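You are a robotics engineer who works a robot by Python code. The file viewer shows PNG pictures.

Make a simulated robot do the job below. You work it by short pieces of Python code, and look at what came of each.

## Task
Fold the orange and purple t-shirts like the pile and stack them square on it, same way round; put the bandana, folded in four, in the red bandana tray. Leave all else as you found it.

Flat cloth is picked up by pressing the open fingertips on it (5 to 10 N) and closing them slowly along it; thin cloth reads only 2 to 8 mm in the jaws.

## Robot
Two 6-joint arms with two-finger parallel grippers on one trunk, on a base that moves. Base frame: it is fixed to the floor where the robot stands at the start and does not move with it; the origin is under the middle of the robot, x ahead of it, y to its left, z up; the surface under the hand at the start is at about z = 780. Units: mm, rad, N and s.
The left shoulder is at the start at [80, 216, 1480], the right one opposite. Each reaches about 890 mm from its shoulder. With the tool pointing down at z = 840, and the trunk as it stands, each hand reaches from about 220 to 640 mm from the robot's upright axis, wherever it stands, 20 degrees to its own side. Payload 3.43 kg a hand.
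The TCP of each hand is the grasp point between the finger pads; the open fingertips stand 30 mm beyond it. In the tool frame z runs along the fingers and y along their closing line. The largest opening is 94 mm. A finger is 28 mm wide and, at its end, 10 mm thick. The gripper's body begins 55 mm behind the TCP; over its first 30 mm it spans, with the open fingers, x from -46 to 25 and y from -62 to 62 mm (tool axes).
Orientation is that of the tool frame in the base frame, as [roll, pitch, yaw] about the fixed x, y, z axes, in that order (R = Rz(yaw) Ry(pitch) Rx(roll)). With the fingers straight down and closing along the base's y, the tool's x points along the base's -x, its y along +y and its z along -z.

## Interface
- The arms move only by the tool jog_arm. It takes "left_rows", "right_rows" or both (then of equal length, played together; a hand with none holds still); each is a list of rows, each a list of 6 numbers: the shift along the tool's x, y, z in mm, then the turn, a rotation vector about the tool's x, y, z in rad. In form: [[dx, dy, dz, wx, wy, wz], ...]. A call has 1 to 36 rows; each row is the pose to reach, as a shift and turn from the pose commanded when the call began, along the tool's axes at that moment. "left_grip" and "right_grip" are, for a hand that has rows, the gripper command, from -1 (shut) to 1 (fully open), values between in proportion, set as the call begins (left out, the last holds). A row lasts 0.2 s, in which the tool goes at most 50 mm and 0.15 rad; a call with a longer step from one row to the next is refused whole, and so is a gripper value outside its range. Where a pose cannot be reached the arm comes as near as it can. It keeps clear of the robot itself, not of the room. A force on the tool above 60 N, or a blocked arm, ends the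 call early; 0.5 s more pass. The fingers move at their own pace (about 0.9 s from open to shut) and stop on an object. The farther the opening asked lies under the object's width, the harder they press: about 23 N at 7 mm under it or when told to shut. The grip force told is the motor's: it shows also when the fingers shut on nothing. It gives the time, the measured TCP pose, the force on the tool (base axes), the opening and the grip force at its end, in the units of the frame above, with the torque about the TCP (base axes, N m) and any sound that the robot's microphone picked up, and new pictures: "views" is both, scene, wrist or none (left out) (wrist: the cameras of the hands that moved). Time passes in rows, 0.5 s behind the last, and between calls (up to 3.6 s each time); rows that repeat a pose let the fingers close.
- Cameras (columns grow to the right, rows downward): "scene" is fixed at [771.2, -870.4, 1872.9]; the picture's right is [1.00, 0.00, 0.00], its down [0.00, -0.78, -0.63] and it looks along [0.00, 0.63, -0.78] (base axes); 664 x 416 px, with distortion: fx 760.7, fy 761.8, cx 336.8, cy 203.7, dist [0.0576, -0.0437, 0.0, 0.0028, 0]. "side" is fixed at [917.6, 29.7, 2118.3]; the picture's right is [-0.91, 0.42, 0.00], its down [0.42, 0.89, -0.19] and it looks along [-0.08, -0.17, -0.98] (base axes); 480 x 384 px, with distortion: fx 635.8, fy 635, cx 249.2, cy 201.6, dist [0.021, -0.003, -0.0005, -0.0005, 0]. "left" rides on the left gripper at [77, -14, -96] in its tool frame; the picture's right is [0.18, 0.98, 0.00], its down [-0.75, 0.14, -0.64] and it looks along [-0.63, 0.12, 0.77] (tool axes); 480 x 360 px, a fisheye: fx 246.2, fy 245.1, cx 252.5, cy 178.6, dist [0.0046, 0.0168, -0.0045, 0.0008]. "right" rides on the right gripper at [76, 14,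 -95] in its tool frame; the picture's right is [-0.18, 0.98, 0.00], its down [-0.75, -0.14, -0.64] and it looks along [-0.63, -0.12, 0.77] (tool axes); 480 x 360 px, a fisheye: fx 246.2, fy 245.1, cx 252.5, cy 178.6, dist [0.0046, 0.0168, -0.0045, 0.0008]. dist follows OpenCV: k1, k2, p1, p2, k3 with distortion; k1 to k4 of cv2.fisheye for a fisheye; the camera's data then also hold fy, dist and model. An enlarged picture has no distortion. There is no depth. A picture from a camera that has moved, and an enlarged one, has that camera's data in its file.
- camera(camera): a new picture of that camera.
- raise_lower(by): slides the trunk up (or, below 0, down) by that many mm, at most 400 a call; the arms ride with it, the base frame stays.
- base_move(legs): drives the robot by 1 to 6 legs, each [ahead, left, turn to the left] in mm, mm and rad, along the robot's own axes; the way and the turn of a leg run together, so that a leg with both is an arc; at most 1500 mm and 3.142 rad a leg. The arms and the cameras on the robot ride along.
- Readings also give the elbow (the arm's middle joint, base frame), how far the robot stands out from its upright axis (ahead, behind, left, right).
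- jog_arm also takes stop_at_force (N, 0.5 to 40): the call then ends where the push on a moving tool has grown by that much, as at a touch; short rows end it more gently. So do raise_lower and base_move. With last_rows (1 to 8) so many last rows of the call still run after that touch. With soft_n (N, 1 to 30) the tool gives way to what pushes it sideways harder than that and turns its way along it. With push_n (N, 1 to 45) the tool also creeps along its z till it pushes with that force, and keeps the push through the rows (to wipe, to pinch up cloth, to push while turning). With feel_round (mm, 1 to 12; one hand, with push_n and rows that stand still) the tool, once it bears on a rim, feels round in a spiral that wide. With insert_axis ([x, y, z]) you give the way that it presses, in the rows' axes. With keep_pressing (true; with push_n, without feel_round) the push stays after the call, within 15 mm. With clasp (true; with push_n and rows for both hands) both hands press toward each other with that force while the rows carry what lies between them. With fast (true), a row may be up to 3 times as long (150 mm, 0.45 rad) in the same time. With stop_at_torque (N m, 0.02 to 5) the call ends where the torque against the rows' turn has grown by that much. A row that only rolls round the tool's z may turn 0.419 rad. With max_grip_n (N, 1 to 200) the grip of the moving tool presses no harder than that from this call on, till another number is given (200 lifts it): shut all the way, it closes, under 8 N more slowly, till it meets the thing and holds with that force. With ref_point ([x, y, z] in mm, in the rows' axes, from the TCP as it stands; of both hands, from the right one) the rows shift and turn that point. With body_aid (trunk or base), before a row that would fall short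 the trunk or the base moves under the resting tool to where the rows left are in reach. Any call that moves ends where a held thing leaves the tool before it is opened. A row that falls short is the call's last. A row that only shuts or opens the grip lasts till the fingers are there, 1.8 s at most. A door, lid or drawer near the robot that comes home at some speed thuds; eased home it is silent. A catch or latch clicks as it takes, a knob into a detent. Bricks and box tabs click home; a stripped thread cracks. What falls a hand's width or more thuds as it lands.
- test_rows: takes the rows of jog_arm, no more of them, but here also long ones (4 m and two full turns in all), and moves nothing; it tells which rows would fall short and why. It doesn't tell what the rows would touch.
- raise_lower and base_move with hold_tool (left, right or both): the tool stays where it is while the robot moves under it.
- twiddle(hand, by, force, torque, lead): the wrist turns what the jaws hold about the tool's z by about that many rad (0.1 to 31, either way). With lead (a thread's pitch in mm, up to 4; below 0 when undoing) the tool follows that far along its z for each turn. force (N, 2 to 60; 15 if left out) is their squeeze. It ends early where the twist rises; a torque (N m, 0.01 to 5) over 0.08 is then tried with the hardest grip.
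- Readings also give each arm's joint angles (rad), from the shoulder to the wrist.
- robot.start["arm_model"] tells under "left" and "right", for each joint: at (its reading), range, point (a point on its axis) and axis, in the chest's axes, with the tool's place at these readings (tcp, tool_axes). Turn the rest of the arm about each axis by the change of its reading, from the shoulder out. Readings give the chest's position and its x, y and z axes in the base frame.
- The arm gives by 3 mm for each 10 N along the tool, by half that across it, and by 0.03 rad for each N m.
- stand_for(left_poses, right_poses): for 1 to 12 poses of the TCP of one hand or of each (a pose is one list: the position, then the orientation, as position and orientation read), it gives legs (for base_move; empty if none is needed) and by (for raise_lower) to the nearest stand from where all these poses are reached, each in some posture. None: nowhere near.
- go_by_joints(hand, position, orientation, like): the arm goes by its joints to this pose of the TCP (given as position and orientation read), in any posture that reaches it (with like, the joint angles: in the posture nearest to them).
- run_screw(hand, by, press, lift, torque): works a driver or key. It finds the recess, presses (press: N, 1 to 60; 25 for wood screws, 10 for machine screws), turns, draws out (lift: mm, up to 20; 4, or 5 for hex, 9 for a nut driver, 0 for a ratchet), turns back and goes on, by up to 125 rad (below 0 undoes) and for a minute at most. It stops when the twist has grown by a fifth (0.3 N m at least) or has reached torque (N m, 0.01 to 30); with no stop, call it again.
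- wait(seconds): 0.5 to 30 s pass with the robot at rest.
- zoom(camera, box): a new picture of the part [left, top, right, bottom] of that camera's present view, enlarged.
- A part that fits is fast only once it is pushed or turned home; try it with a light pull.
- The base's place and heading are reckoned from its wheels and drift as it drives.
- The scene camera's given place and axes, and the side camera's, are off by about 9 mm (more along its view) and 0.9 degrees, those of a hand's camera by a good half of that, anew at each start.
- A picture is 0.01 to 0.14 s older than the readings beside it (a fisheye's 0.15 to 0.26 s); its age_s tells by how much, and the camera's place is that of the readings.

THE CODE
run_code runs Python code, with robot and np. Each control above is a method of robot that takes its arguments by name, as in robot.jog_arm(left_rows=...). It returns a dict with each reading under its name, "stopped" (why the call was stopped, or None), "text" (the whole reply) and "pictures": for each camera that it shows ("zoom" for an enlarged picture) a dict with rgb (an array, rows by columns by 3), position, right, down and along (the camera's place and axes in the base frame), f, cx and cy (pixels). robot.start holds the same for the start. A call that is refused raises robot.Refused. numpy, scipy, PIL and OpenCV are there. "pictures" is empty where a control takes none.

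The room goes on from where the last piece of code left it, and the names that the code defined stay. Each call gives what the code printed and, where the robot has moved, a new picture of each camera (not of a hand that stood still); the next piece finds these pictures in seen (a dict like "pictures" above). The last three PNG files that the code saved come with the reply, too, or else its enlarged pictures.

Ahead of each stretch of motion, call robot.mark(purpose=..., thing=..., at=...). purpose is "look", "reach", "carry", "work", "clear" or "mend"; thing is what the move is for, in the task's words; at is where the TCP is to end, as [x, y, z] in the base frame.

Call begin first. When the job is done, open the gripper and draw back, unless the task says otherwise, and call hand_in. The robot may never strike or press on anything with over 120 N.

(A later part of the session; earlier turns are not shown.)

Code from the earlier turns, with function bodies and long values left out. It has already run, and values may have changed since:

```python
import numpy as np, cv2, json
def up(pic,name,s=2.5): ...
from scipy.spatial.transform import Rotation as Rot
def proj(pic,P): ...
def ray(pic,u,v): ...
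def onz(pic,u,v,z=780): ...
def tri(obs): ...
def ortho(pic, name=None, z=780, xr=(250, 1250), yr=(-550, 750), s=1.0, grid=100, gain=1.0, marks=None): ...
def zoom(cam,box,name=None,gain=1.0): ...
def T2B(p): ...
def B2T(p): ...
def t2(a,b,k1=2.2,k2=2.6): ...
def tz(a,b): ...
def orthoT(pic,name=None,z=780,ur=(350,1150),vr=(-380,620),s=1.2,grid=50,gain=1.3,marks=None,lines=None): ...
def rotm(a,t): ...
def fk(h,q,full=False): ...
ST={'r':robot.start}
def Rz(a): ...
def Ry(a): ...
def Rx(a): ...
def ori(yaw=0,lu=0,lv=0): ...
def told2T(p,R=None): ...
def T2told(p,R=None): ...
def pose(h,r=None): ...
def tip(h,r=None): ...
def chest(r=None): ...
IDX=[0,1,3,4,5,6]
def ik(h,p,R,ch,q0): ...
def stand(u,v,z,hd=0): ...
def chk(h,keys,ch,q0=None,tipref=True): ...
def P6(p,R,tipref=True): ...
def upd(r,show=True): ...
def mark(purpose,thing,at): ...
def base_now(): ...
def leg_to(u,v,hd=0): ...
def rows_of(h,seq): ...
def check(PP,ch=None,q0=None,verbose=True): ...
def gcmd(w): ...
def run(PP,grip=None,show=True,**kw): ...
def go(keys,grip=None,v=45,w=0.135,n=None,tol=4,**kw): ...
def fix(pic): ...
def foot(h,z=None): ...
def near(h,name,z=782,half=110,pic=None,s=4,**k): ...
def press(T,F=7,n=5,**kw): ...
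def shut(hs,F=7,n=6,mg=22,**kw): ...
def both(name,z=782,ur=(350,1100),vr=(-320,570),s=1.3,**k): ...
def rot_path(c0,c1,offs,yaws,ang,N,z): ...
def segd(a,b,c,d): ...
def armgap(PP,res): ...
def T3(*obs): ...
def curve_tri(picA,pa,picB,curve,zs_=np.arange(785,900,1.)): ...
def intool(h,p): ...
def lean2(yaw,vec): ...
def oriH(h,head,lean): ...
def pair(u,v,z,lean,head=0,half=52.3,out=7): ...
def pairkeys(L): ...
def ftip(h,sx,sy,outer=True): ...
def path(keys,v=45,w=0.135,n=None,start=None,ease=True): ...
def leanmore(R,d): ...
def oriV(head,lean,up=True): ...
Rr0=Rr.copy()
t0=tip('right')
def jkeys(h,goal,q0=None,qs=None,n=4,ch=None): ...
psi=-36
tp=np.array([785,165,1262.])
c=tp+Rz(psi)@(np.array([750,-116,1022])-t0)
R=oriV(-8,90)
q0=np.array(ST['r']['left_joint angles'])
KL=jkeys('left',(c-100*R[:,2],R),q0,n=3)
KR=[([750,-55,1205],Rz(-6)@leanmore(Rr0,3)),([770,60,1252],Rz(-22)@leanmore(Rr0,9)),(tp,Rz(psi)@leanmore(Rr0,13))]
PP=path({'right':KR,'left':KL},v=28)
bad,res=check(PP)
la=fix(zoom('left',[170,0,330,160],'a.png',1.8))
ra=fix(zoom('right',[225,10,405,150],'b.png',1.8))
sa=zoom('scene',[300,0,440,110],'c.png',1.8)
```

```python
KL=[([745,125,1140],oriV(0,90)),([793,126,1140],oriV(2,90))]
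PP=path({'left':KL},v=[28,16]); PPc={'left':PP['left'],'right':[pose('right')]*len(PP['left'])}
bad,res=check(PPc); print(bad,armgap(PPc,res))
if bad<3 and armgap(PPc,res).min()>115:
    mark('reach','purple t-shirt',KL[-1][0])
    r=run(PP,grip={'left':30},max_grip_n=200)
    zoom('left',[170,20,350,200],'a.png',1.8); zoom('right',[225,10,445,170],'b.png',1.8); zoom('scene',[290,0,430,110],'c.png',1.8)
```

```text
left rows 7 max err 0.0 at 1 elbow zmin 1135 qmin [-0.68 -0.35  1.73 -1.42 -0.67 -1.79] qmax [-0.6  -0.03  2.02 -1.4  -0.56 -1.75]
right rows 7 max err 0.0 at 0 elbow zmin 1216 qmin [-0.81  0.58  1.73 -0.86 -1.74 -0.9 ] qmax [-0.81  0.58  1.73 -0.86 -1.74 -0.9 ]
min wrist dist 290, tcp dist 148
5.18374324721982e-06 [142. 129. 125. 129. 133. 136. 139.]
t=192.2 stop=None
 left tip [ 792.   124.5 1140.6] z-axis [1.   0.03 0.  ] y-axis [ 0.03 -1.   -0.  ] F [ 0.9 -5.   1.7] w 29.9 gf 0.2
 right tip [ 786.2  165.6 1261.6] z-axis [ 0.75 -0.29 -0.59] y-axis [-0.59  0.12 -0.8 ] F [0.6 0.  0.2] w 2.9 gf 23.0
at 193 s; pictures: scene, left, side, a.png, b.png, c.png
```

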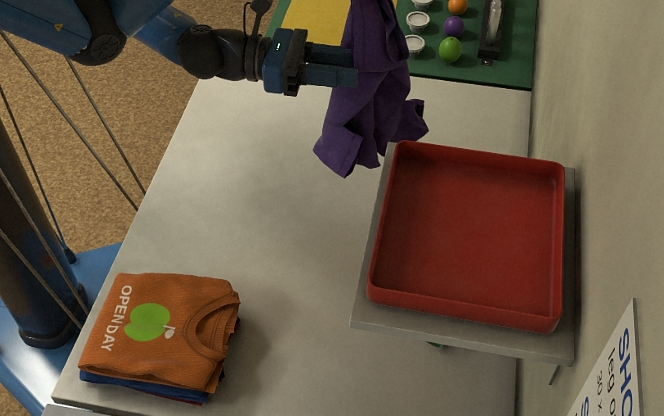

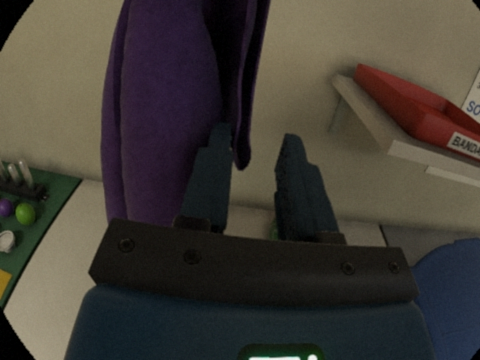

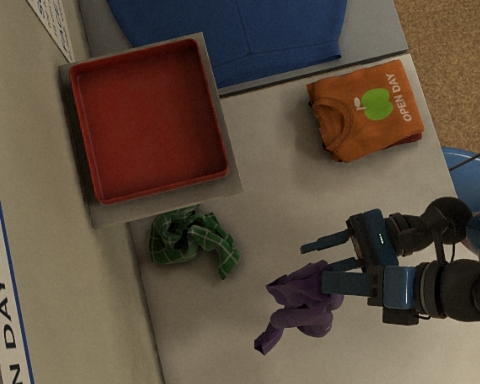

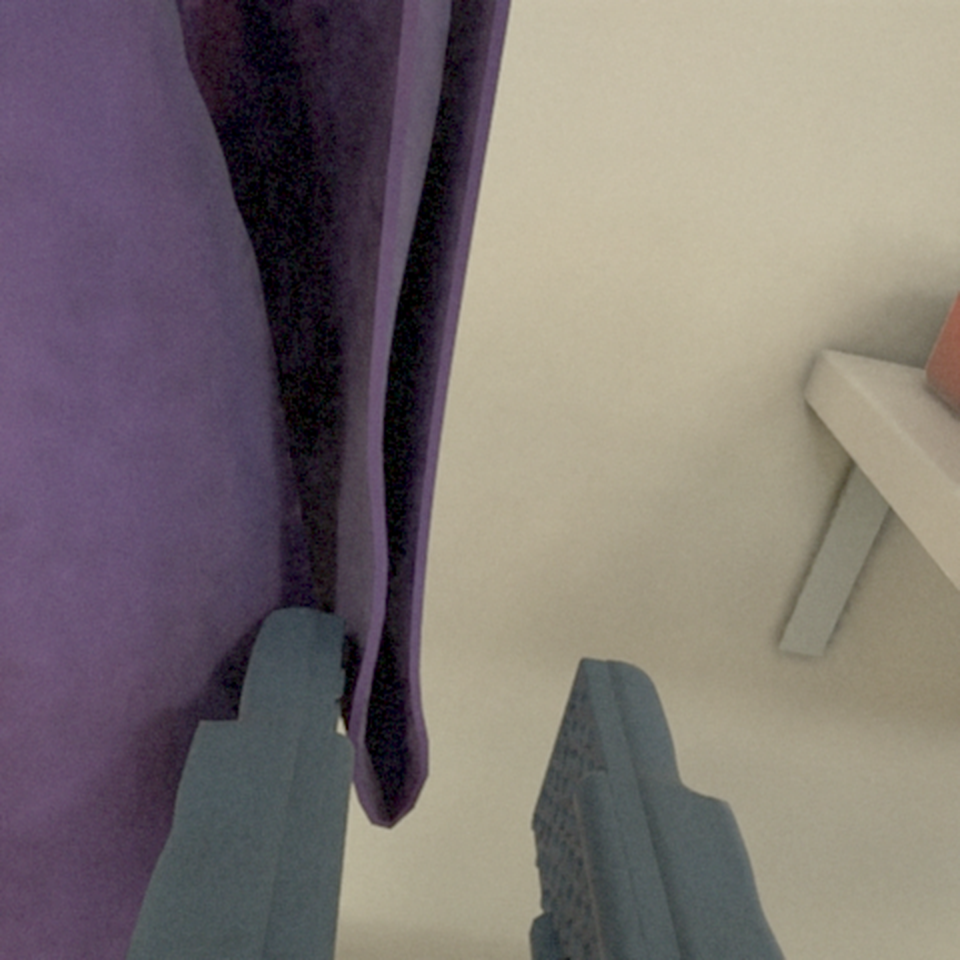

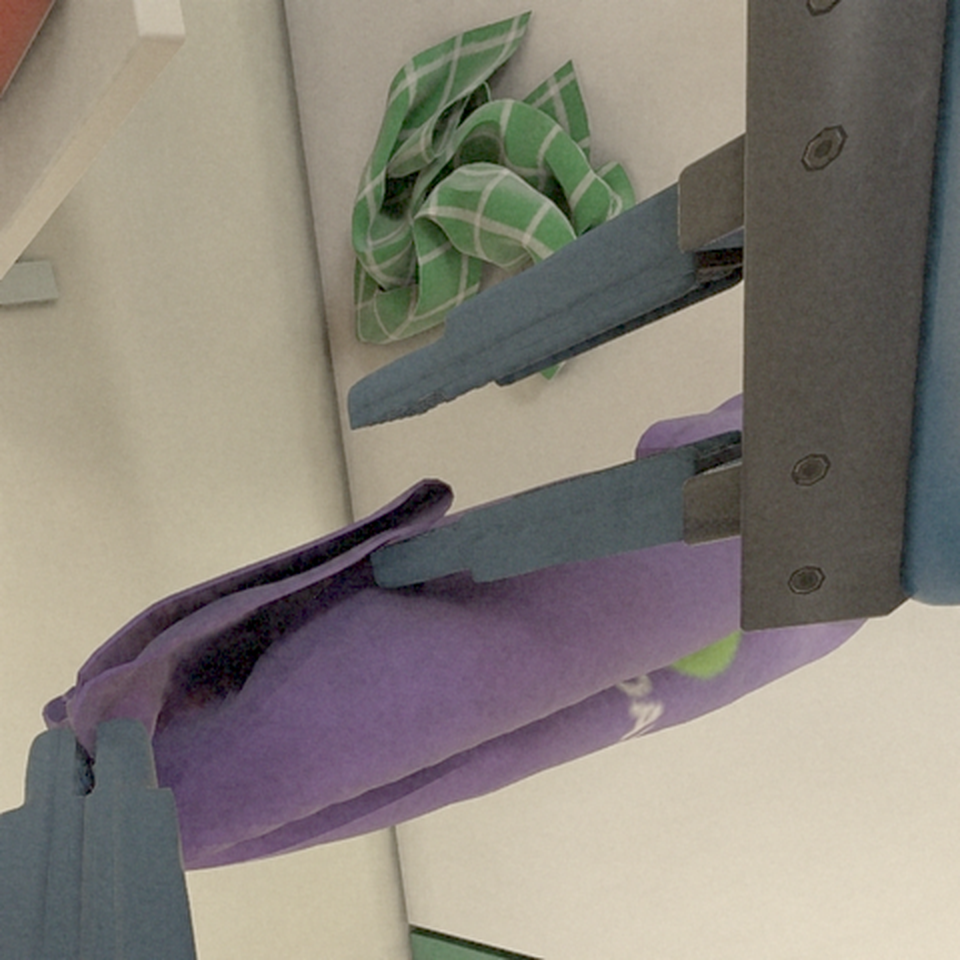

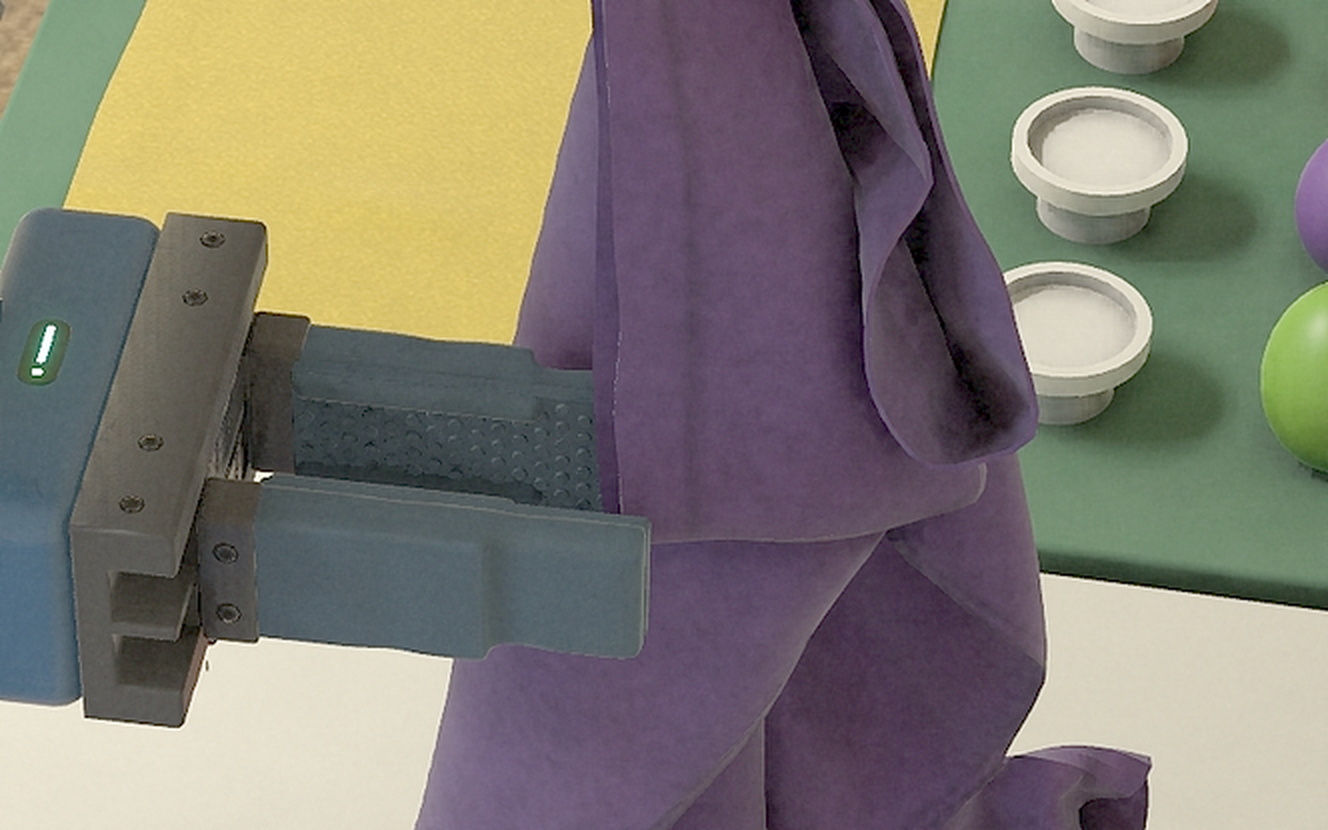

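```python
r=upd(robot.jog_arm(left_rows=[[0,0,8,0,0,0]]*4,left_grip=-1))
zoom('left',[170,20,350,200],'a.png',1.8); zoom('scene',[290,0,430,110],'c.png',1.8)
```

```text
t=194.0 stop=None
 left tip [ 799.8  125.3 1140.5] z-axis [1.   0.04 0.  ] y-axis [ 0.04 -1.   -0.  ] F [ 0.3 -6.1  1.6] w 2.9 gf 22.8
 right tip [ 785.8  165.8 1261.9] z-axis [ 0.75 -0.29 -0.59] y-axis [-0.59  0.12 -0.8 ] F [-1.3  1.6  1.3] w 2.9 gf 23.0
at 196 s; pictures: scene, left, side, a.png, c.png
```

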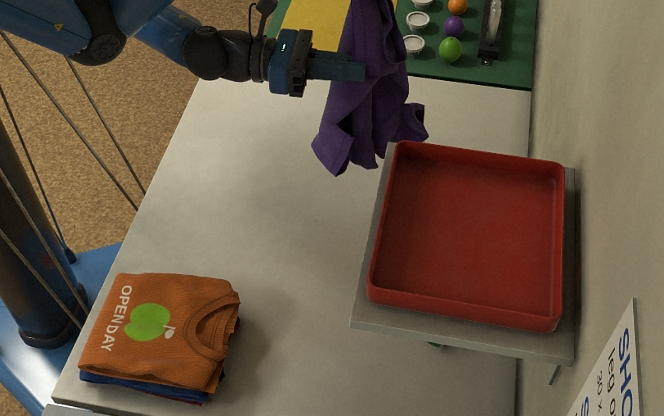

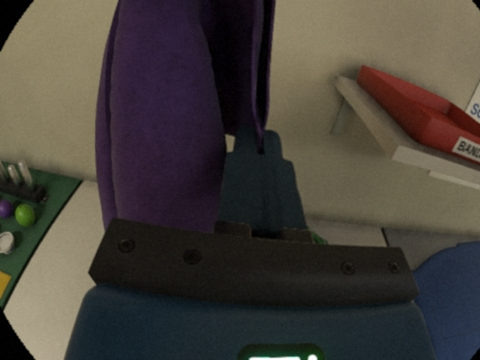

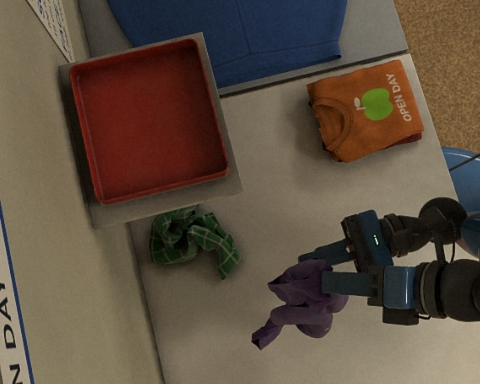

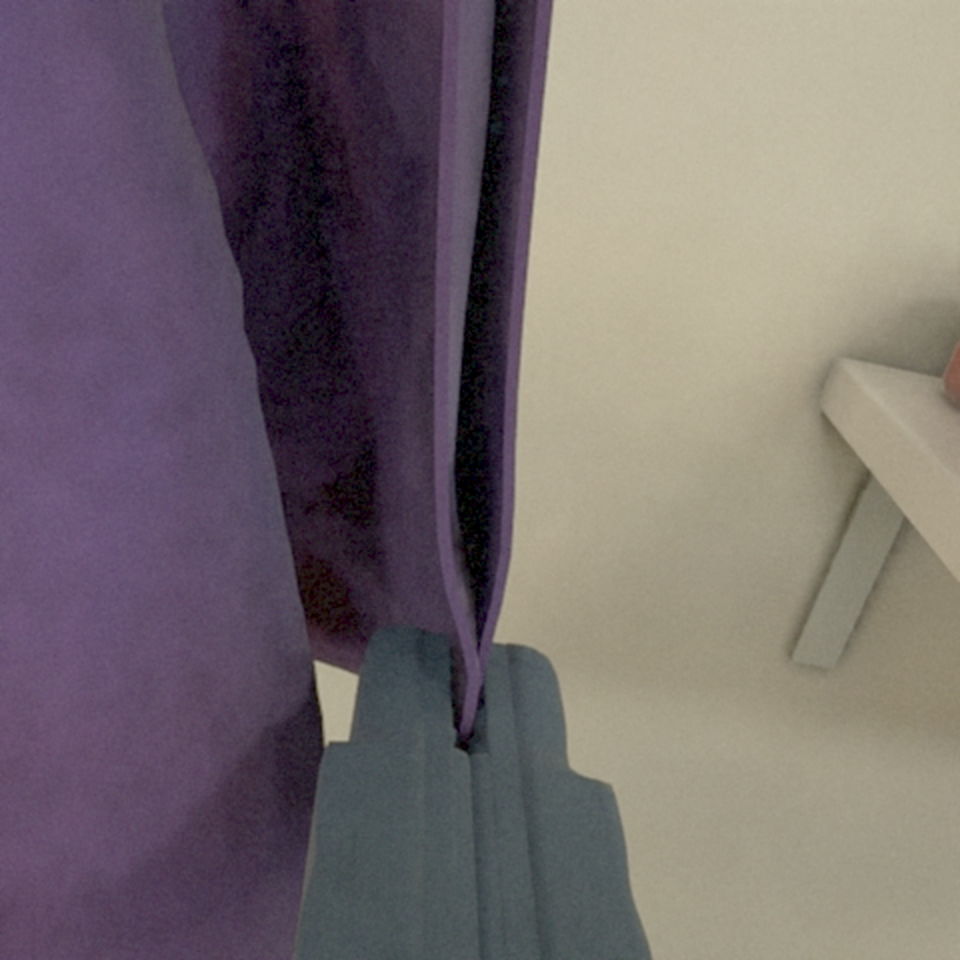

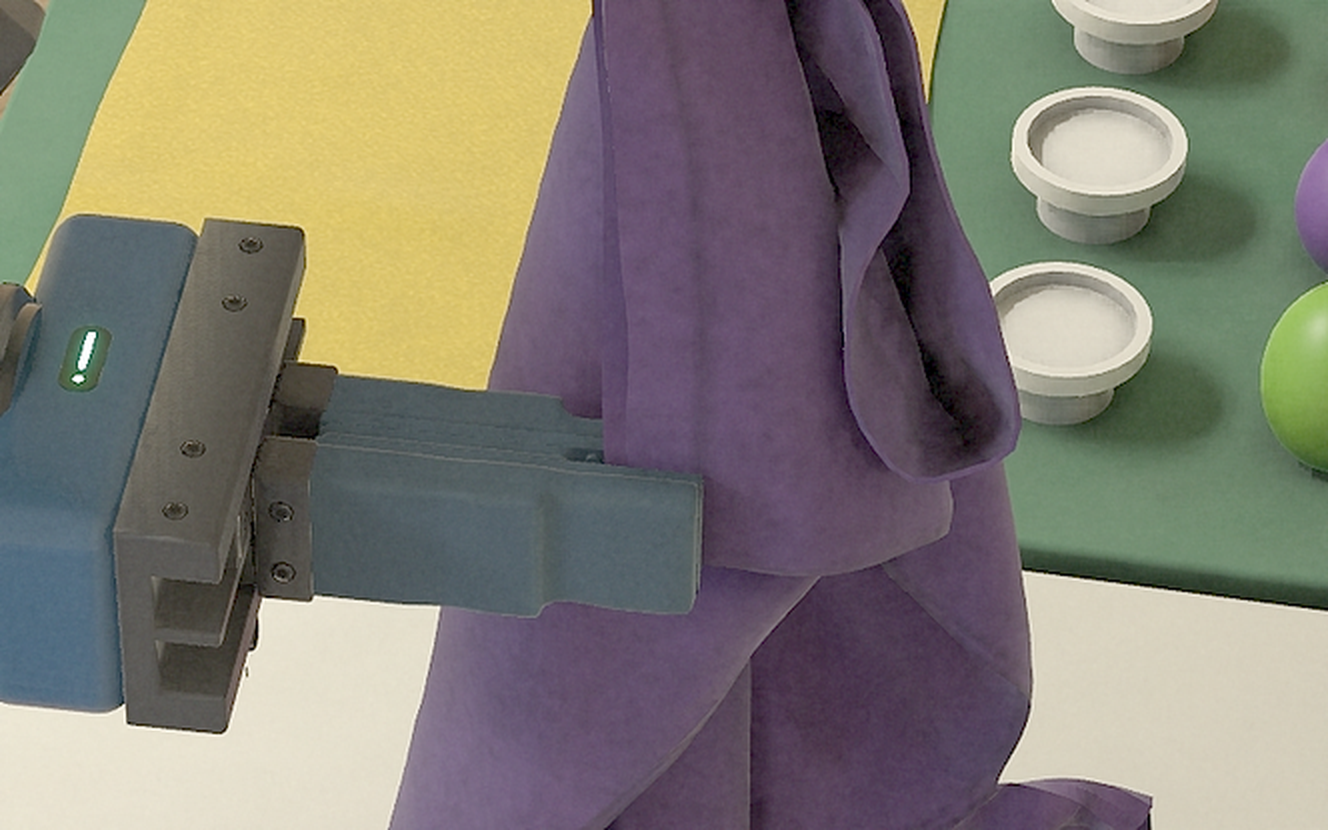

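```python
def blend(A,B,s): return Rot.from_rotvec(s*Rot.from_matrix(B@A.T).as_rotvec()).as_matrix()@A
def oriR(head,lean,roll):
    "fingers along heading, leaning from straight down; roll 0 = camera on the under side, -180 = camera on top"
    return Rz(head)@ori(0,-lean,0)@Rz(roll)
print(np.abs(oriR(2,90,-180)-oriV(2,90)).max())
R1=pose('right')[1]
KR=[([778,120,1292],Rz(12)@R1),([735,-10,1290],blend(R1,oriR(15,70,0),0.4)),([680,-45,1170],blend(R1,oriR(20,80,0),0.7)),([640,20,1050],oriR(24,86,0)),([640,110,1015],oriR(24,88,0))]
KL=[([800,132,1141],oriR(0,88,-180)),([795,175,1160],oriR(-8,68,-172)),([785,215,1235],oriR(-10,48,-130)),([775,225,1315],oriR(-10,48,-70)),([770,225,1350],oriR(-8,54,-15))]
PP=path({'right':KR,'left':KL},v=40,w=0.14); bad,res=check(PP); print(bad,armgap(PP,res))
```

```text
0.0
right rows 28 max err 32.4 at 27 elbow zmin 1135 qmin [-0.78 -0.54  1.69 -0.81 -1.81 -2.87] qmax [-0.06  0.54  2.54  2.86 -0.18 -0.55]
left rows 28 max err 216.2 at 16 elbow zmin 1135 qmin [-0.58 -0.18  1.72 -2.86 -1.06 -3.  ] qmax [-0.04  0.48  2.4  -0.28  1.97 -1.54]
min wrist dist 257, tcp dist 154
216.19750783769254 [147. 163. 180. 194. 207. 218. 233. 236. 232. 227. 225. 225. 227. 232.
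 242. 262. 303. 377. 371. 364. 357. 350. 343. 335. 327. 318. 309. 302.]
at 196 s; pictures: none, as the robot has not moved
```

```python
KR=[([778,120,1292],Rz(10)@R1),([745,-5,1295],blend(R1,oriR(-5,62,0),0.4)),([700,-55,1180],blend(R1,oriR(-8,72,0),0.7)),([660,0,1060],oriR(-3,80,12)),([645,125,1015],oriR(8,86,0))]
KL=[([800,132,1141],oriR(2,87,-178)),([797,165,1160],oriR(0,66,-155)),([788,195,1235],oriR(-4,48,-112)),([778,205,1315],oriR(-8,48,-62)),([772,205,1350],oriR(-8,54,-15))]
PP=path({'right':KR,'left':KL},v=40,w=0.14); bad,res=check(PP); print(bad,armgap(PP,res))
chk('right',KR,chest()); chk('left',KL,chest())
```

```text
right rows 27 max err 0.0 at 5 elbow zmin 1135 qmin [-0.99 -0.43  1.58 -1.68 -1.83 -1.18] qmax [-0.4   0.54  2.45 -0.5  -0.71  1.87]
left rows 27 max err 209.8 at 15 elbow zmin 1135 qmin [-0.58 -0.15  1.73 -2.86 -1.04 -3.  ] qmax [-0.07  0.49  2.38 -0.54  1.96 -1.55]
min wrist dist 186, tcp dist 155
209.77006231747205 [145. 156. 165. 170. 175. 181. 188. 190. 184. 177. 173. 172. 175. 185.
 207. 248. 319. 314. 308. 303. 297. 291. 285. 279. 271. 263. 257.]
right [ 754.  125. 1310.] err 0.0 [-0.71  0.49  2.01 -0.71 -1.75 -1.18] elb [ 427.   14. 1198.] wr [ 592.  157. 1431.]
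right [ 721.    0. 1313.] err 0.0 [-0.5   0.32  2.35 -0.58 -1.82 -0.67] elb [ 403.  -48. 1167.] wr [ 559.   37. 1433.]
right [ 673.  -51. 1193.] err 0.0 [-0.41 -0.24  2.38 -0.54 -1.14  0.03] elb [ 226. -140. 1138.] wr [ 489.  -26. 1280.]
right [ 630.    2. 1065.] err 0.0 [-0.7  -0.41  1.94 -1.36 -0.76  1.66] elb [ 187. -191. 1152.] wr [ 429.   12. 1101.]
right [ 615.  121. 1017.] err 0.0 [-0.99 -0.23  1.58 -1.68 -0.85  1.81] elb [ 246. -159. 1138.] wr [ 413.   92. 1031.]
left [ 770.  131. 1143.] err 0.0 [-0.57 -0.02  1.76 -1.25 -0.64 -1.97] elb [ 297.  296. 1136.] wr [ 565.  124. 1153.]
left [ 770.  165. 1172.] err 12.9 [-0.47  0.02  2.02 -0.58 -0.99 -3.  ] elb [ 312.  291. 1138.] wr [ 579.  154. 1247.]
left [ 766.  197. 1255.] err 174.2 [-0.55 -0.06  1.97 -1.12 -0.8  -3.  ] elb [ 286.  303. 1135.] wr [ 552.  141. 1206.]
left [ 756.  208. 1335.] err 44.9 [-0.08  0.46  2.31 -2.86  1.93 -2.  ] elb [ 465.  297. 1190.] wr [ 616.  285. 1472.]
left [ 748.  208. 1368.] err 44.4 [-0.07  0.48  2.38 -2.86  1.92 -2.82] elb [ 471.  297. 1194.] wr [ 594.  287. 1489.]
at 196 s; pictures: none, as the robot has not moved
```

```python
KL=[([800,132,1141],oriR(2,87,176)),([797,165,1160],oriR(0,68,148)),([788,195,1235],oriR(-4,52,108)),([778,205,1315],oriR(-8,50,60)),([772,205,1350],oriR(-8,54,12))]
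PP=path({'right':KR,'left':KL},v=40,w=0.14); bad,res=check(PP); print(bad,armgap(PP,res))
if bad<3 and armgap(PP,res).min()>125:
    mark('work','purple t-shirt',KL[-1][0])
    PP={h:[pose(h)]+PP[h] for h in PP}
    r=run(PP,grip={'right':44}); print(r['text'][:200])
    r=upd(robot.wait(seconds=1.0))
```

```text
right rows 25 max err 0.0 at 20 elbow zmin 1135 qmin [-0.99 -0.43  1.58 -1.68 -1.83 -1.18] qmax [-0.4   0.54  2.44 -0.5  -0.71  1.88]
left rows 25 max err 0.0 at 7 elbow zmin 1136 qmin [-0.58 -0.03  1.73 -1.35 -1.93 -2.1 ] qmax [-0.24  0.48  2.39 -0.06 -0.64 -0.18]
min wrist dist 210, tcp dist 156
1.7742517057436032e-05 [145. 156. 166. 171. 176. 182. 192. 199. 196. 203. 225. 251. 268. 279.
 284. 284. 279. 273. 266. 261. 256. 251. 245. 237. 232.]
t=202.8 stop=None
 left tip [ 772.9  206.1 1349.1] z-axis [ 0.8  -0.12 -0.59] y-axis [0.26 0.95 0.16] F [ 0.5 -2.3  0.4] w 2.9 gf 22.8
 right tip [ 644.7  124.  1015.8] z-axis [ 0.99  0.13 -0.07] y-axis [-0.13  0.99 -0.01] F [-0.8  0.8  1.7] w 44.3 gf 0.0
time_s: 202.8
left_position: [762.9, 71.4, 1366.7]
left_orientation: [2.873, 0.916, 2.48]
left_ft_force: [0.1, -2.4, 0.4]
left_wrist_torque: [0.43, -0.32, 0.18]
left_gripper_width: 2.9
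left_finger_for
t=204.1 stop=None
 left tip [ 772.8  206.2 1349.3] z-axis [ 0.8  -0.12 -0.59] y-axis [0.26 0.95 0.16] F [ 0.5 -2.4  0.4] w 2.9 gf 23.1
 right tip [ 644.8  124.1 1015.8] z-axis [ 0.99  0.13 -0.07] y-axis [-0.13  0.99 -0.01] F [-1.   0.6  2. ] w 44.3 gf 0.0
at 204 s; pictures: scene, right, left, side
```

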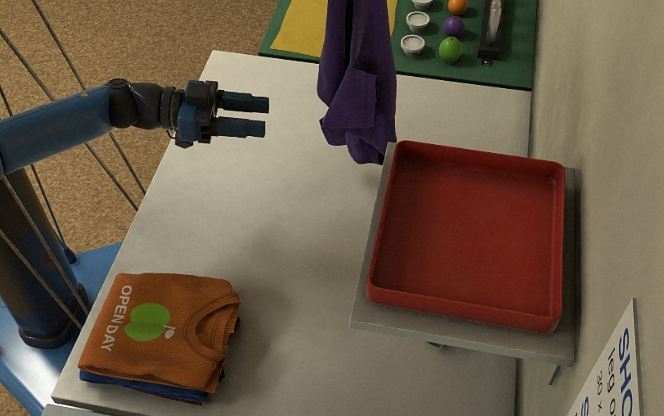

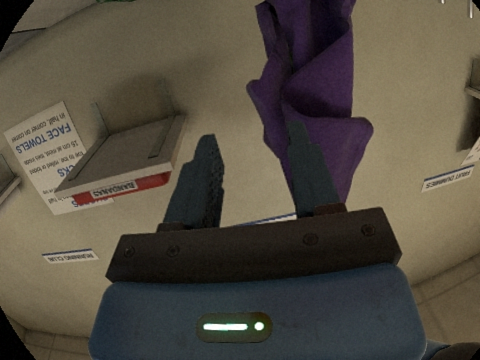

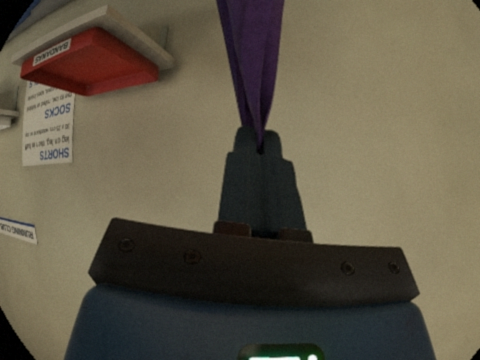

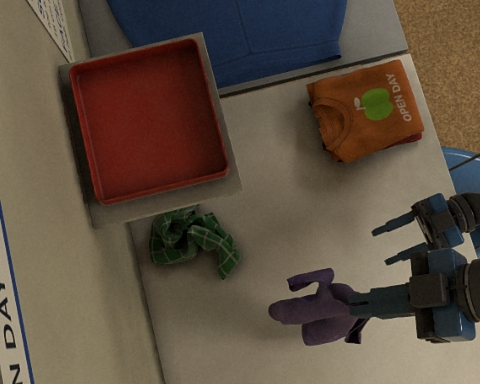

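```python
ra=fix(zoom('right',[210,0,400,220],'a.png',1.9))
sa=zoom('scene',[280,0,440,175],'b.png',1.8)
da=zoom('side',[255,250,385,360],'c.png',1.8)
```

```text
at 204 s; pictures: a.png, b.png, c.png
```

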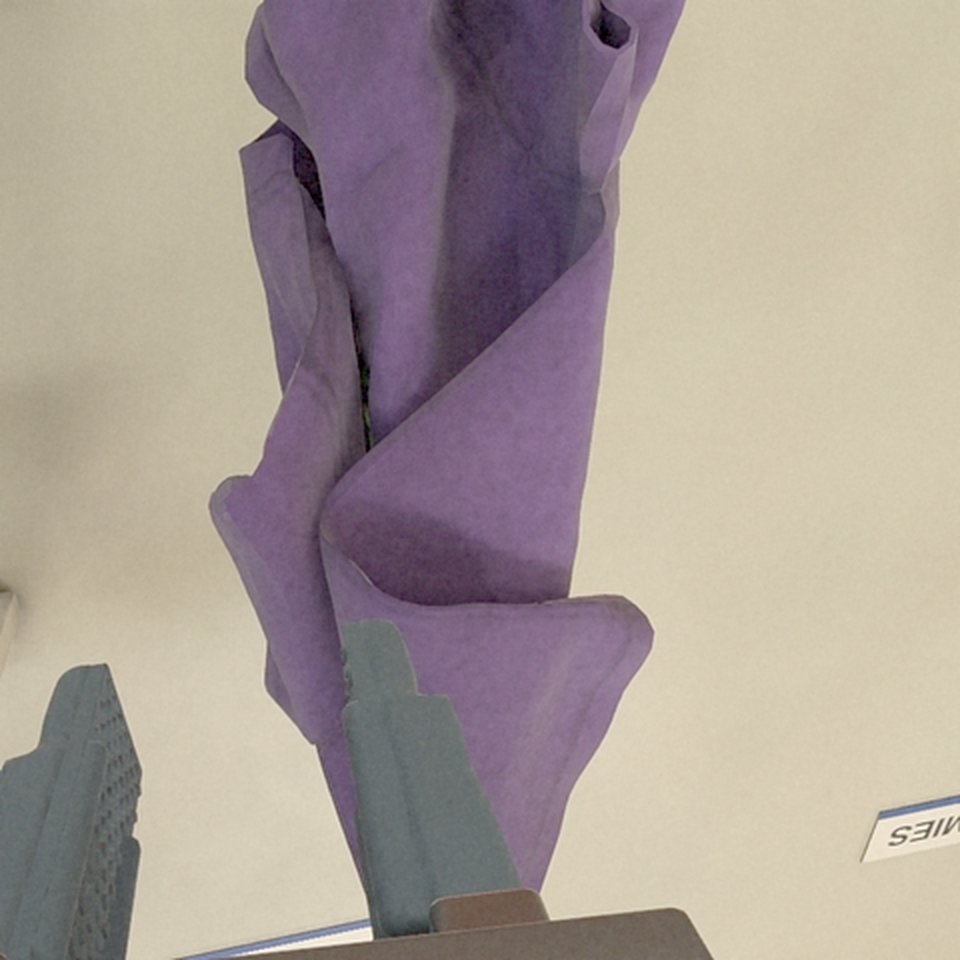

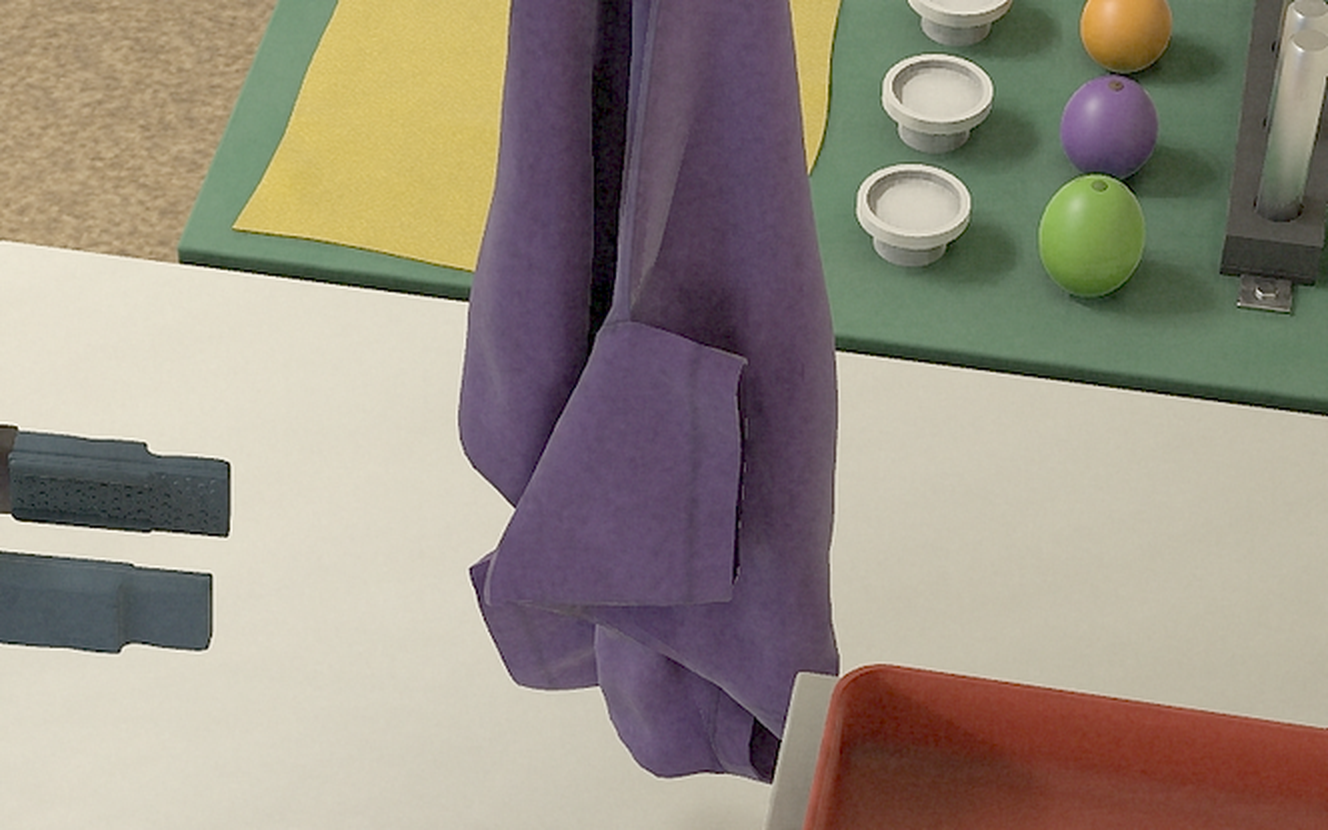

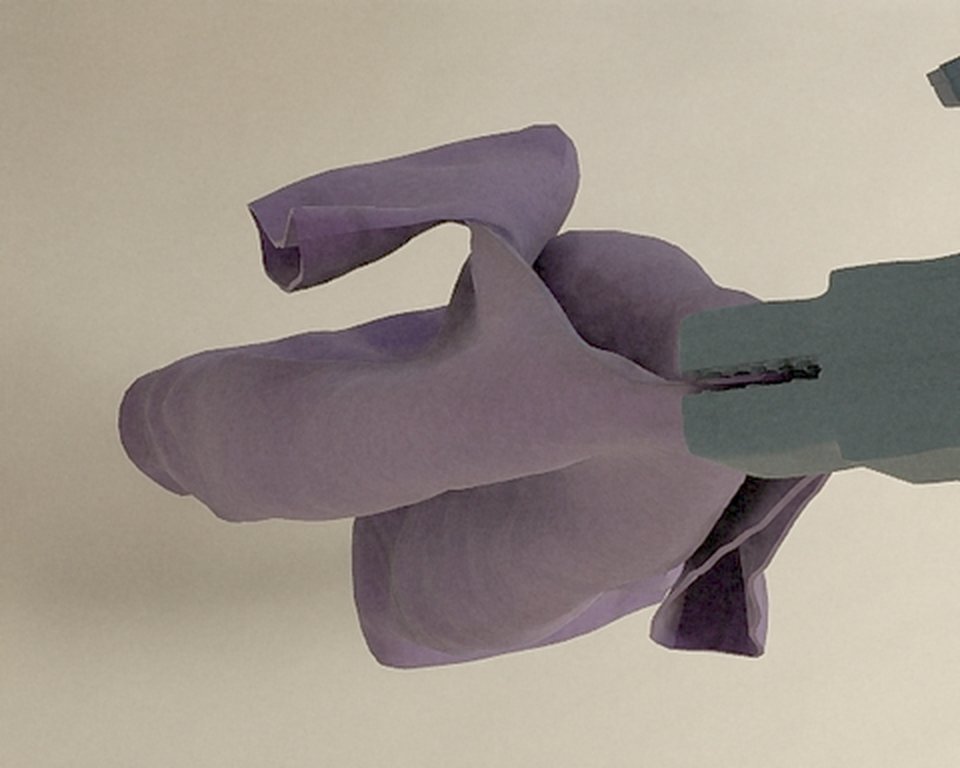

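```python
print('hem near',T3((ra,650,632),(da,762,652)),'hem far',T3((ra,612,597),(da,655,640)))
print('hem mid',curve_tri(da,(765,580),ra,[(650,640),(620,700),(575,790),(545,890)],np.arange(950,1250,1.)))
for px in[(560,600),(480,604),(410,602)]:
    print(px,[B2T(onz(ra,px[0]/2,px[1]/2,z)).round() for z in(1020,1035,1050)])
tl=tip('left'); y0=pose('left')[1][:,1]; a0=np.degrees(np.arctan2(y0[1],y0[0]))
for tp in([765,150,1350],[765,200,1350]):
  for hd,ln,ro in[(35,54,-35),(25,54,-45),(15,52,-55),(25,62,-45),(35,65,-35),(45,70,-25),(5,50,-65)]:
    R=oriR(hd,ln,ro); q,e,pts=ik('left',np.array(tp)-30*R[:,2],R,chest(),ST['r']['left_joint angles'])
    print(tp,hd,ln,ro,'spin %.0f tilt %.0f err %.1f'%(np.degrees(np.arctan2(R[1,1],R[0,1]))-a0,np.degrees(np.arcsin(R[2,1])),e),q[IDX].round(2),pts[3].round())
```

```text
hem near (array([ 733.,  264., 1072.]), array([1.3, 1.3])) hem far (array([ 753.,  258., 1066.]), array([1.9, 1.9]))
hem mid (array([ 734.,  247., 1120.]), np.float64(0.2))
(560, 600) [array([ 662.,  196., 1020.]), array([ 693.,  212., 1035.]), array([ 724.,  228., 1050.])]
(480, 604) [array([ 668.,  182., 1020.]), array([ 701.,  195., 1035.]), array([ 734.,  207., 1050.])]
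(410, 602) [array([ 677.,  169., 1020.]), array([ 712.,  179., 1035.]), array([ 746.,  190., 1050.])]
[765, 150, 1350] 35 54 -35 spin 73 tilt -28 err 0.0 [-0.68  0.63  2.   -1.01 -1.98  1.15] [ 463.  158. 1229.]
[765, 150, 1350] 25 54 -45 spin 71 tilt -35 err 0.0 [-0.65  0.58  2.11 -0.88 -1.95  1.21] [ 457.  172. 1217.]
[765, 150, 1350] 15 52 -55 spin 72 tilt -40 err 0.0 [-0.59  0.57  2.2  -0.7  -1.96  1.26] [ 460.  186. 1213.]
[765, 150, 1350] 25 62 -45 spin 65 tilt -39 err 0.0 [-0.69  0.5   2.13 -0.96 -1.8   1.25] [ 433.  180. 1200.]
[765, 150, 1350] 35 65 -35 spin 67 tilt -31 err 0.0 [-0.73  0.54  2.01 -1.14 -1.81  1.21] [ 435.  166. 1207.]
[765, 150, 1350] 45 70 -25 spin 69 tilt -23 err 0.0 [-0.76  0.57  1.86 -1.32 -1.81  1.17] [ 438.  155. 1214.]
[765, 150, 1350] 5 50 -65 spin 74 tilt -44 err 0.0 [-0.51  0.56  2.26 -0.5  -1.99  1.33] [ 467.  201. 1212.]
[765, 200, 1350] 35 54 -35 spin 73 tilt -28 err 0.0 [-0.58  0.59  2.11 -0.96 -1.98  1.07] [ 466.  184. 1218.]
[765, 200, 1350] 25 54 -45 spin 71 tilt -35 err 0.0 [-0.54  0.54  2.21 -0.81 -1.95  1.13] [ 460.  199. 1208.]
[765, 200, 1350] 15 52 -55 spin 72 tilt -40 err 0.0 [-0.47  0.53  2.29 -0.61 -1.98  1.19] [ 465.  214. 1205.]
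[765, 200, 1350] 25 62 -45 spin 65 tilt -39 err 0.0 [-0.58  0.46  2.24 -0.88 -1.79  1.17] [ 434.  206. 1190.]
[765, 200, 1350] 35 65 -35 spin 67 tilt -31 err 0.0 [-0.63  0.48  2.12 -1.07 -1.79  1.13] [ 434.  192. 1195.]
[765, 200, 1350] 45 70 -25 spin 69 tilt -23 err 0.0 [-0.67  0.51  1.99 -1.27 -1.78  1.1 ] [ 435.  182. 1200.]
[765, 200, 1350] 5 50 -65 spin 74 tilt -44 err 1.6 [-0.39  0.53  2.34 -0.4  -2.01  1.27] [ 471.  231. 1204.]
at 204 s; pictures: none, as the robot has not moved
```

```python
KL=[([835,178,1356],oriR(33,54,-37))]
KR=[([668,180,1074],oriR(-8,88,0))]
PP=path({'right':KR,'left':KL},v=30,w=0.11); bad,res=check(PP); print(bad,armgap(PP,res))
if bad<3 and armgap(PP,res).min()>125:
    mark('reach','purple t-shirt',KR[-1][0])
    r=run(PP); r=upd(robot.wait(seconds=1.5))
    ra=fix(zoom('right',[150,0,350,200],'a.png',1.9))
    sa=zoom('scene',[300,0,470,175],'b.png',1.8)
    da=zoom('side',[220,240,360,360],'c.png',1.8)
```

```text
right rows 14 max err 0.0 at 12 elbow zmin 1135 qmin [-1.12 -0.22  1.46 -1.66 -1.25  1.63] qmax [-1.    0.05  1.58 -1.55 -0.88  1.78]
left rows 14 max err 0.0 at 3 elbow zmin 1192 qmin [-0.53  0.47  1.86 -0.86 -1.9  -0.12] qmax [-0.26  0.71  2.38 -0.13 -1.79  1.18]
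min wrist dist 461, tcp dist 347
2.2814517284324966e-06 [224. 211. 198. 187. 177. 169. 162. 157. 155. 154. 156. 160. 166. 170.]
t=206.2 stop=None
 left tip [ 803.4  192.1 1353.2] z-axis [ 0.83  0.18 -0.53] y-axis [-0.32  0.93 -0.18] F [ 2.6 -2.5  2.6] w 2.9 gf 22.8
 right tip [ 654.3  147.8 1040.6] z-axis [ 1.    0.02 -0.05] y-axis [-0.02  1.   -0.  ] F [-0.6  0.1  1.7] w 44.3 gf 0.0
t=208.0 stop=None
 left tip [ 803.5  192.3 1353.1] z-axis [ 0.83  0.18 -0.53] y-axis [-0.32  0.93 -0.18] F [ 2.5 -2.3  2.3] w 2.9 gf 23.2
 right tip [ 654.6  147.8 1040.2] z-axis [ 1.    0.02 -0.05] y-axis [-0.02  1.   -0.  ] F [-0.2  0.2  2. ] w 44.3 gf 0.1
at 209 s; pictures: scene, right, left, side, a.png, b.png, c.png
```

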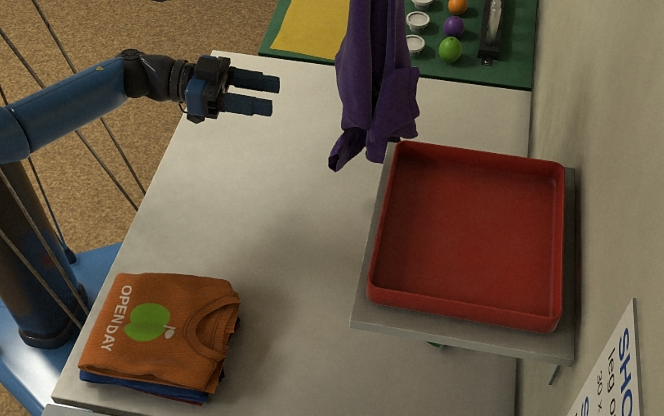

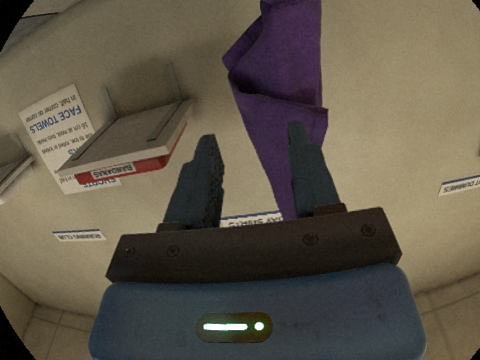

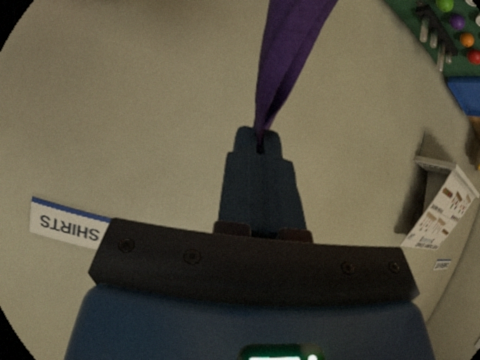

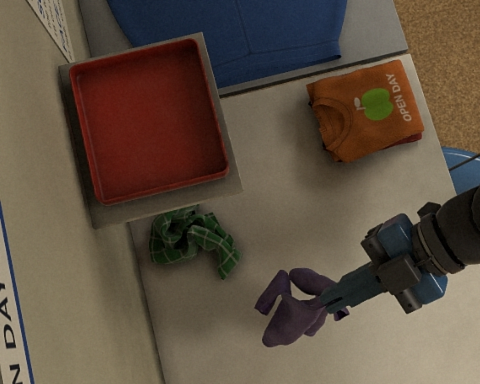

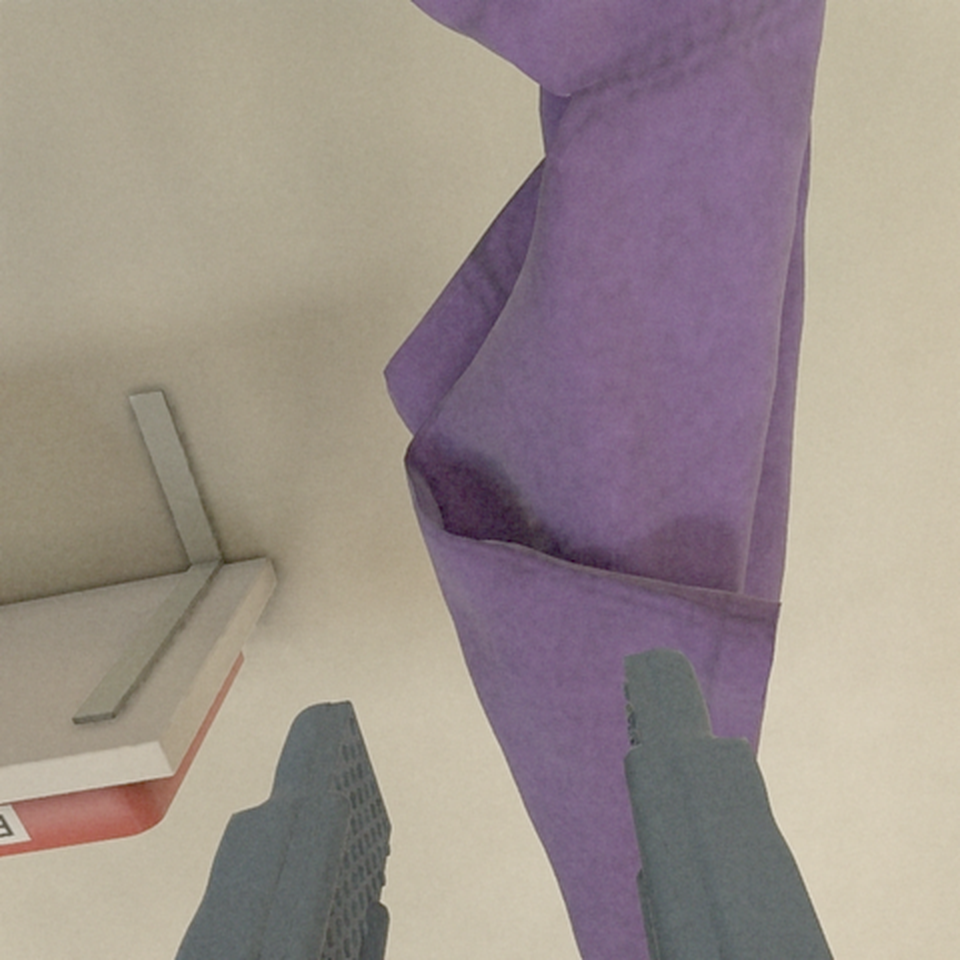

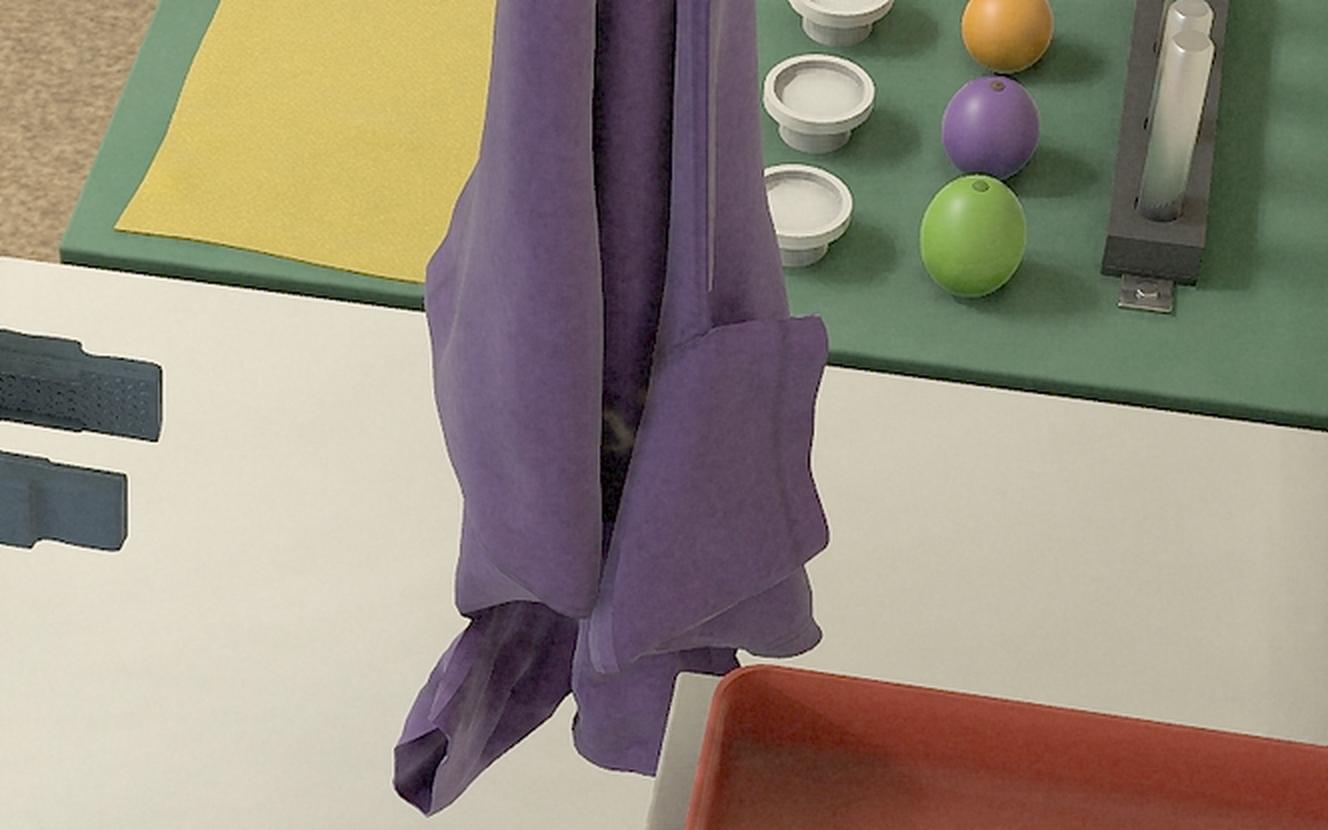

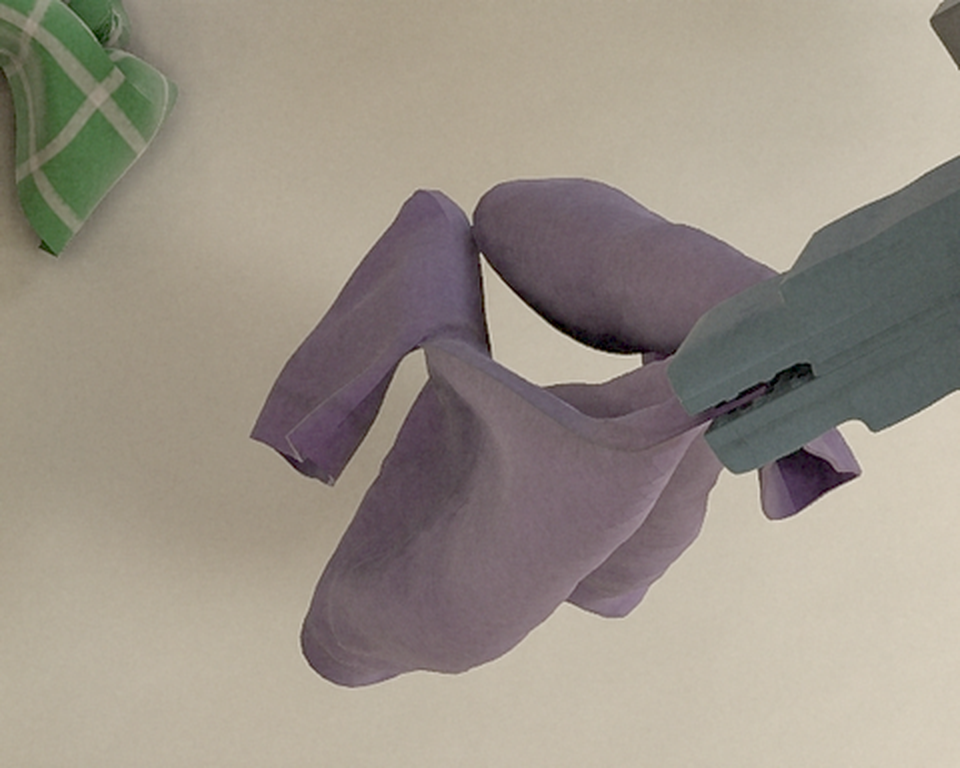

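```python
LOG=[]
_upd0=upd
def upd(r,show=True):
    LOG.append(r['text'])
    extra=[l for l in r['text'].split('\n') if not l.startswith(('time_s','left_','right_','trunk travel','robot x','stands out','chest '))]
    if extra: print('NOTE',extra)
    return _upd0(r,show)
PP=path({'right':KR,'left':KL},v=30,w=0.11)
t=robot.test_rows(left_rows=rows_of('left',PP['left']),right_rows=rows_of('right',PP['right'])); print(t['text'])
print(ST['r']['left_joint angles'],ST['r']['right_joint angles'],ST['r']['left_elbow'],ST['r']['right_elbow'])
print('corner',T3((ra,778,603),(da,860,472)),T3((ra,778,603),(sa,428,272)))
```

```text
right hand would fall short: row 1, 2, 3, 4, 5, 6, 7, 8 (row 1: the arm would meet the robot's body; short by 4.0 mm and 0.017 rad; no clear posture reaches the last pose from here; it does with the base 0.0 mm ahead and 100.0 to the left; it does with the tool turned by [0.017, 0.0, 0.262] rad about the base axes; with body_aid the robot looks for a place from which the rows are in reach)
[-0.447, 0.52, 0.0, 2.21, -0.564, -1.794, 0.471] [-1.061, -0.122, 0.0, 1.552, -1.592, -1.037, 1.7] [484.0, 132.0, 1203.0] [230.0, -174.0, 1135.0]
corner (array([ 734.,  215., 1061.]), array([0.9, 0.9])) (array([ 743.,  218., 1067.]), array([2.9, 2.9]))
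at 209 s; pictures: scene, side
```

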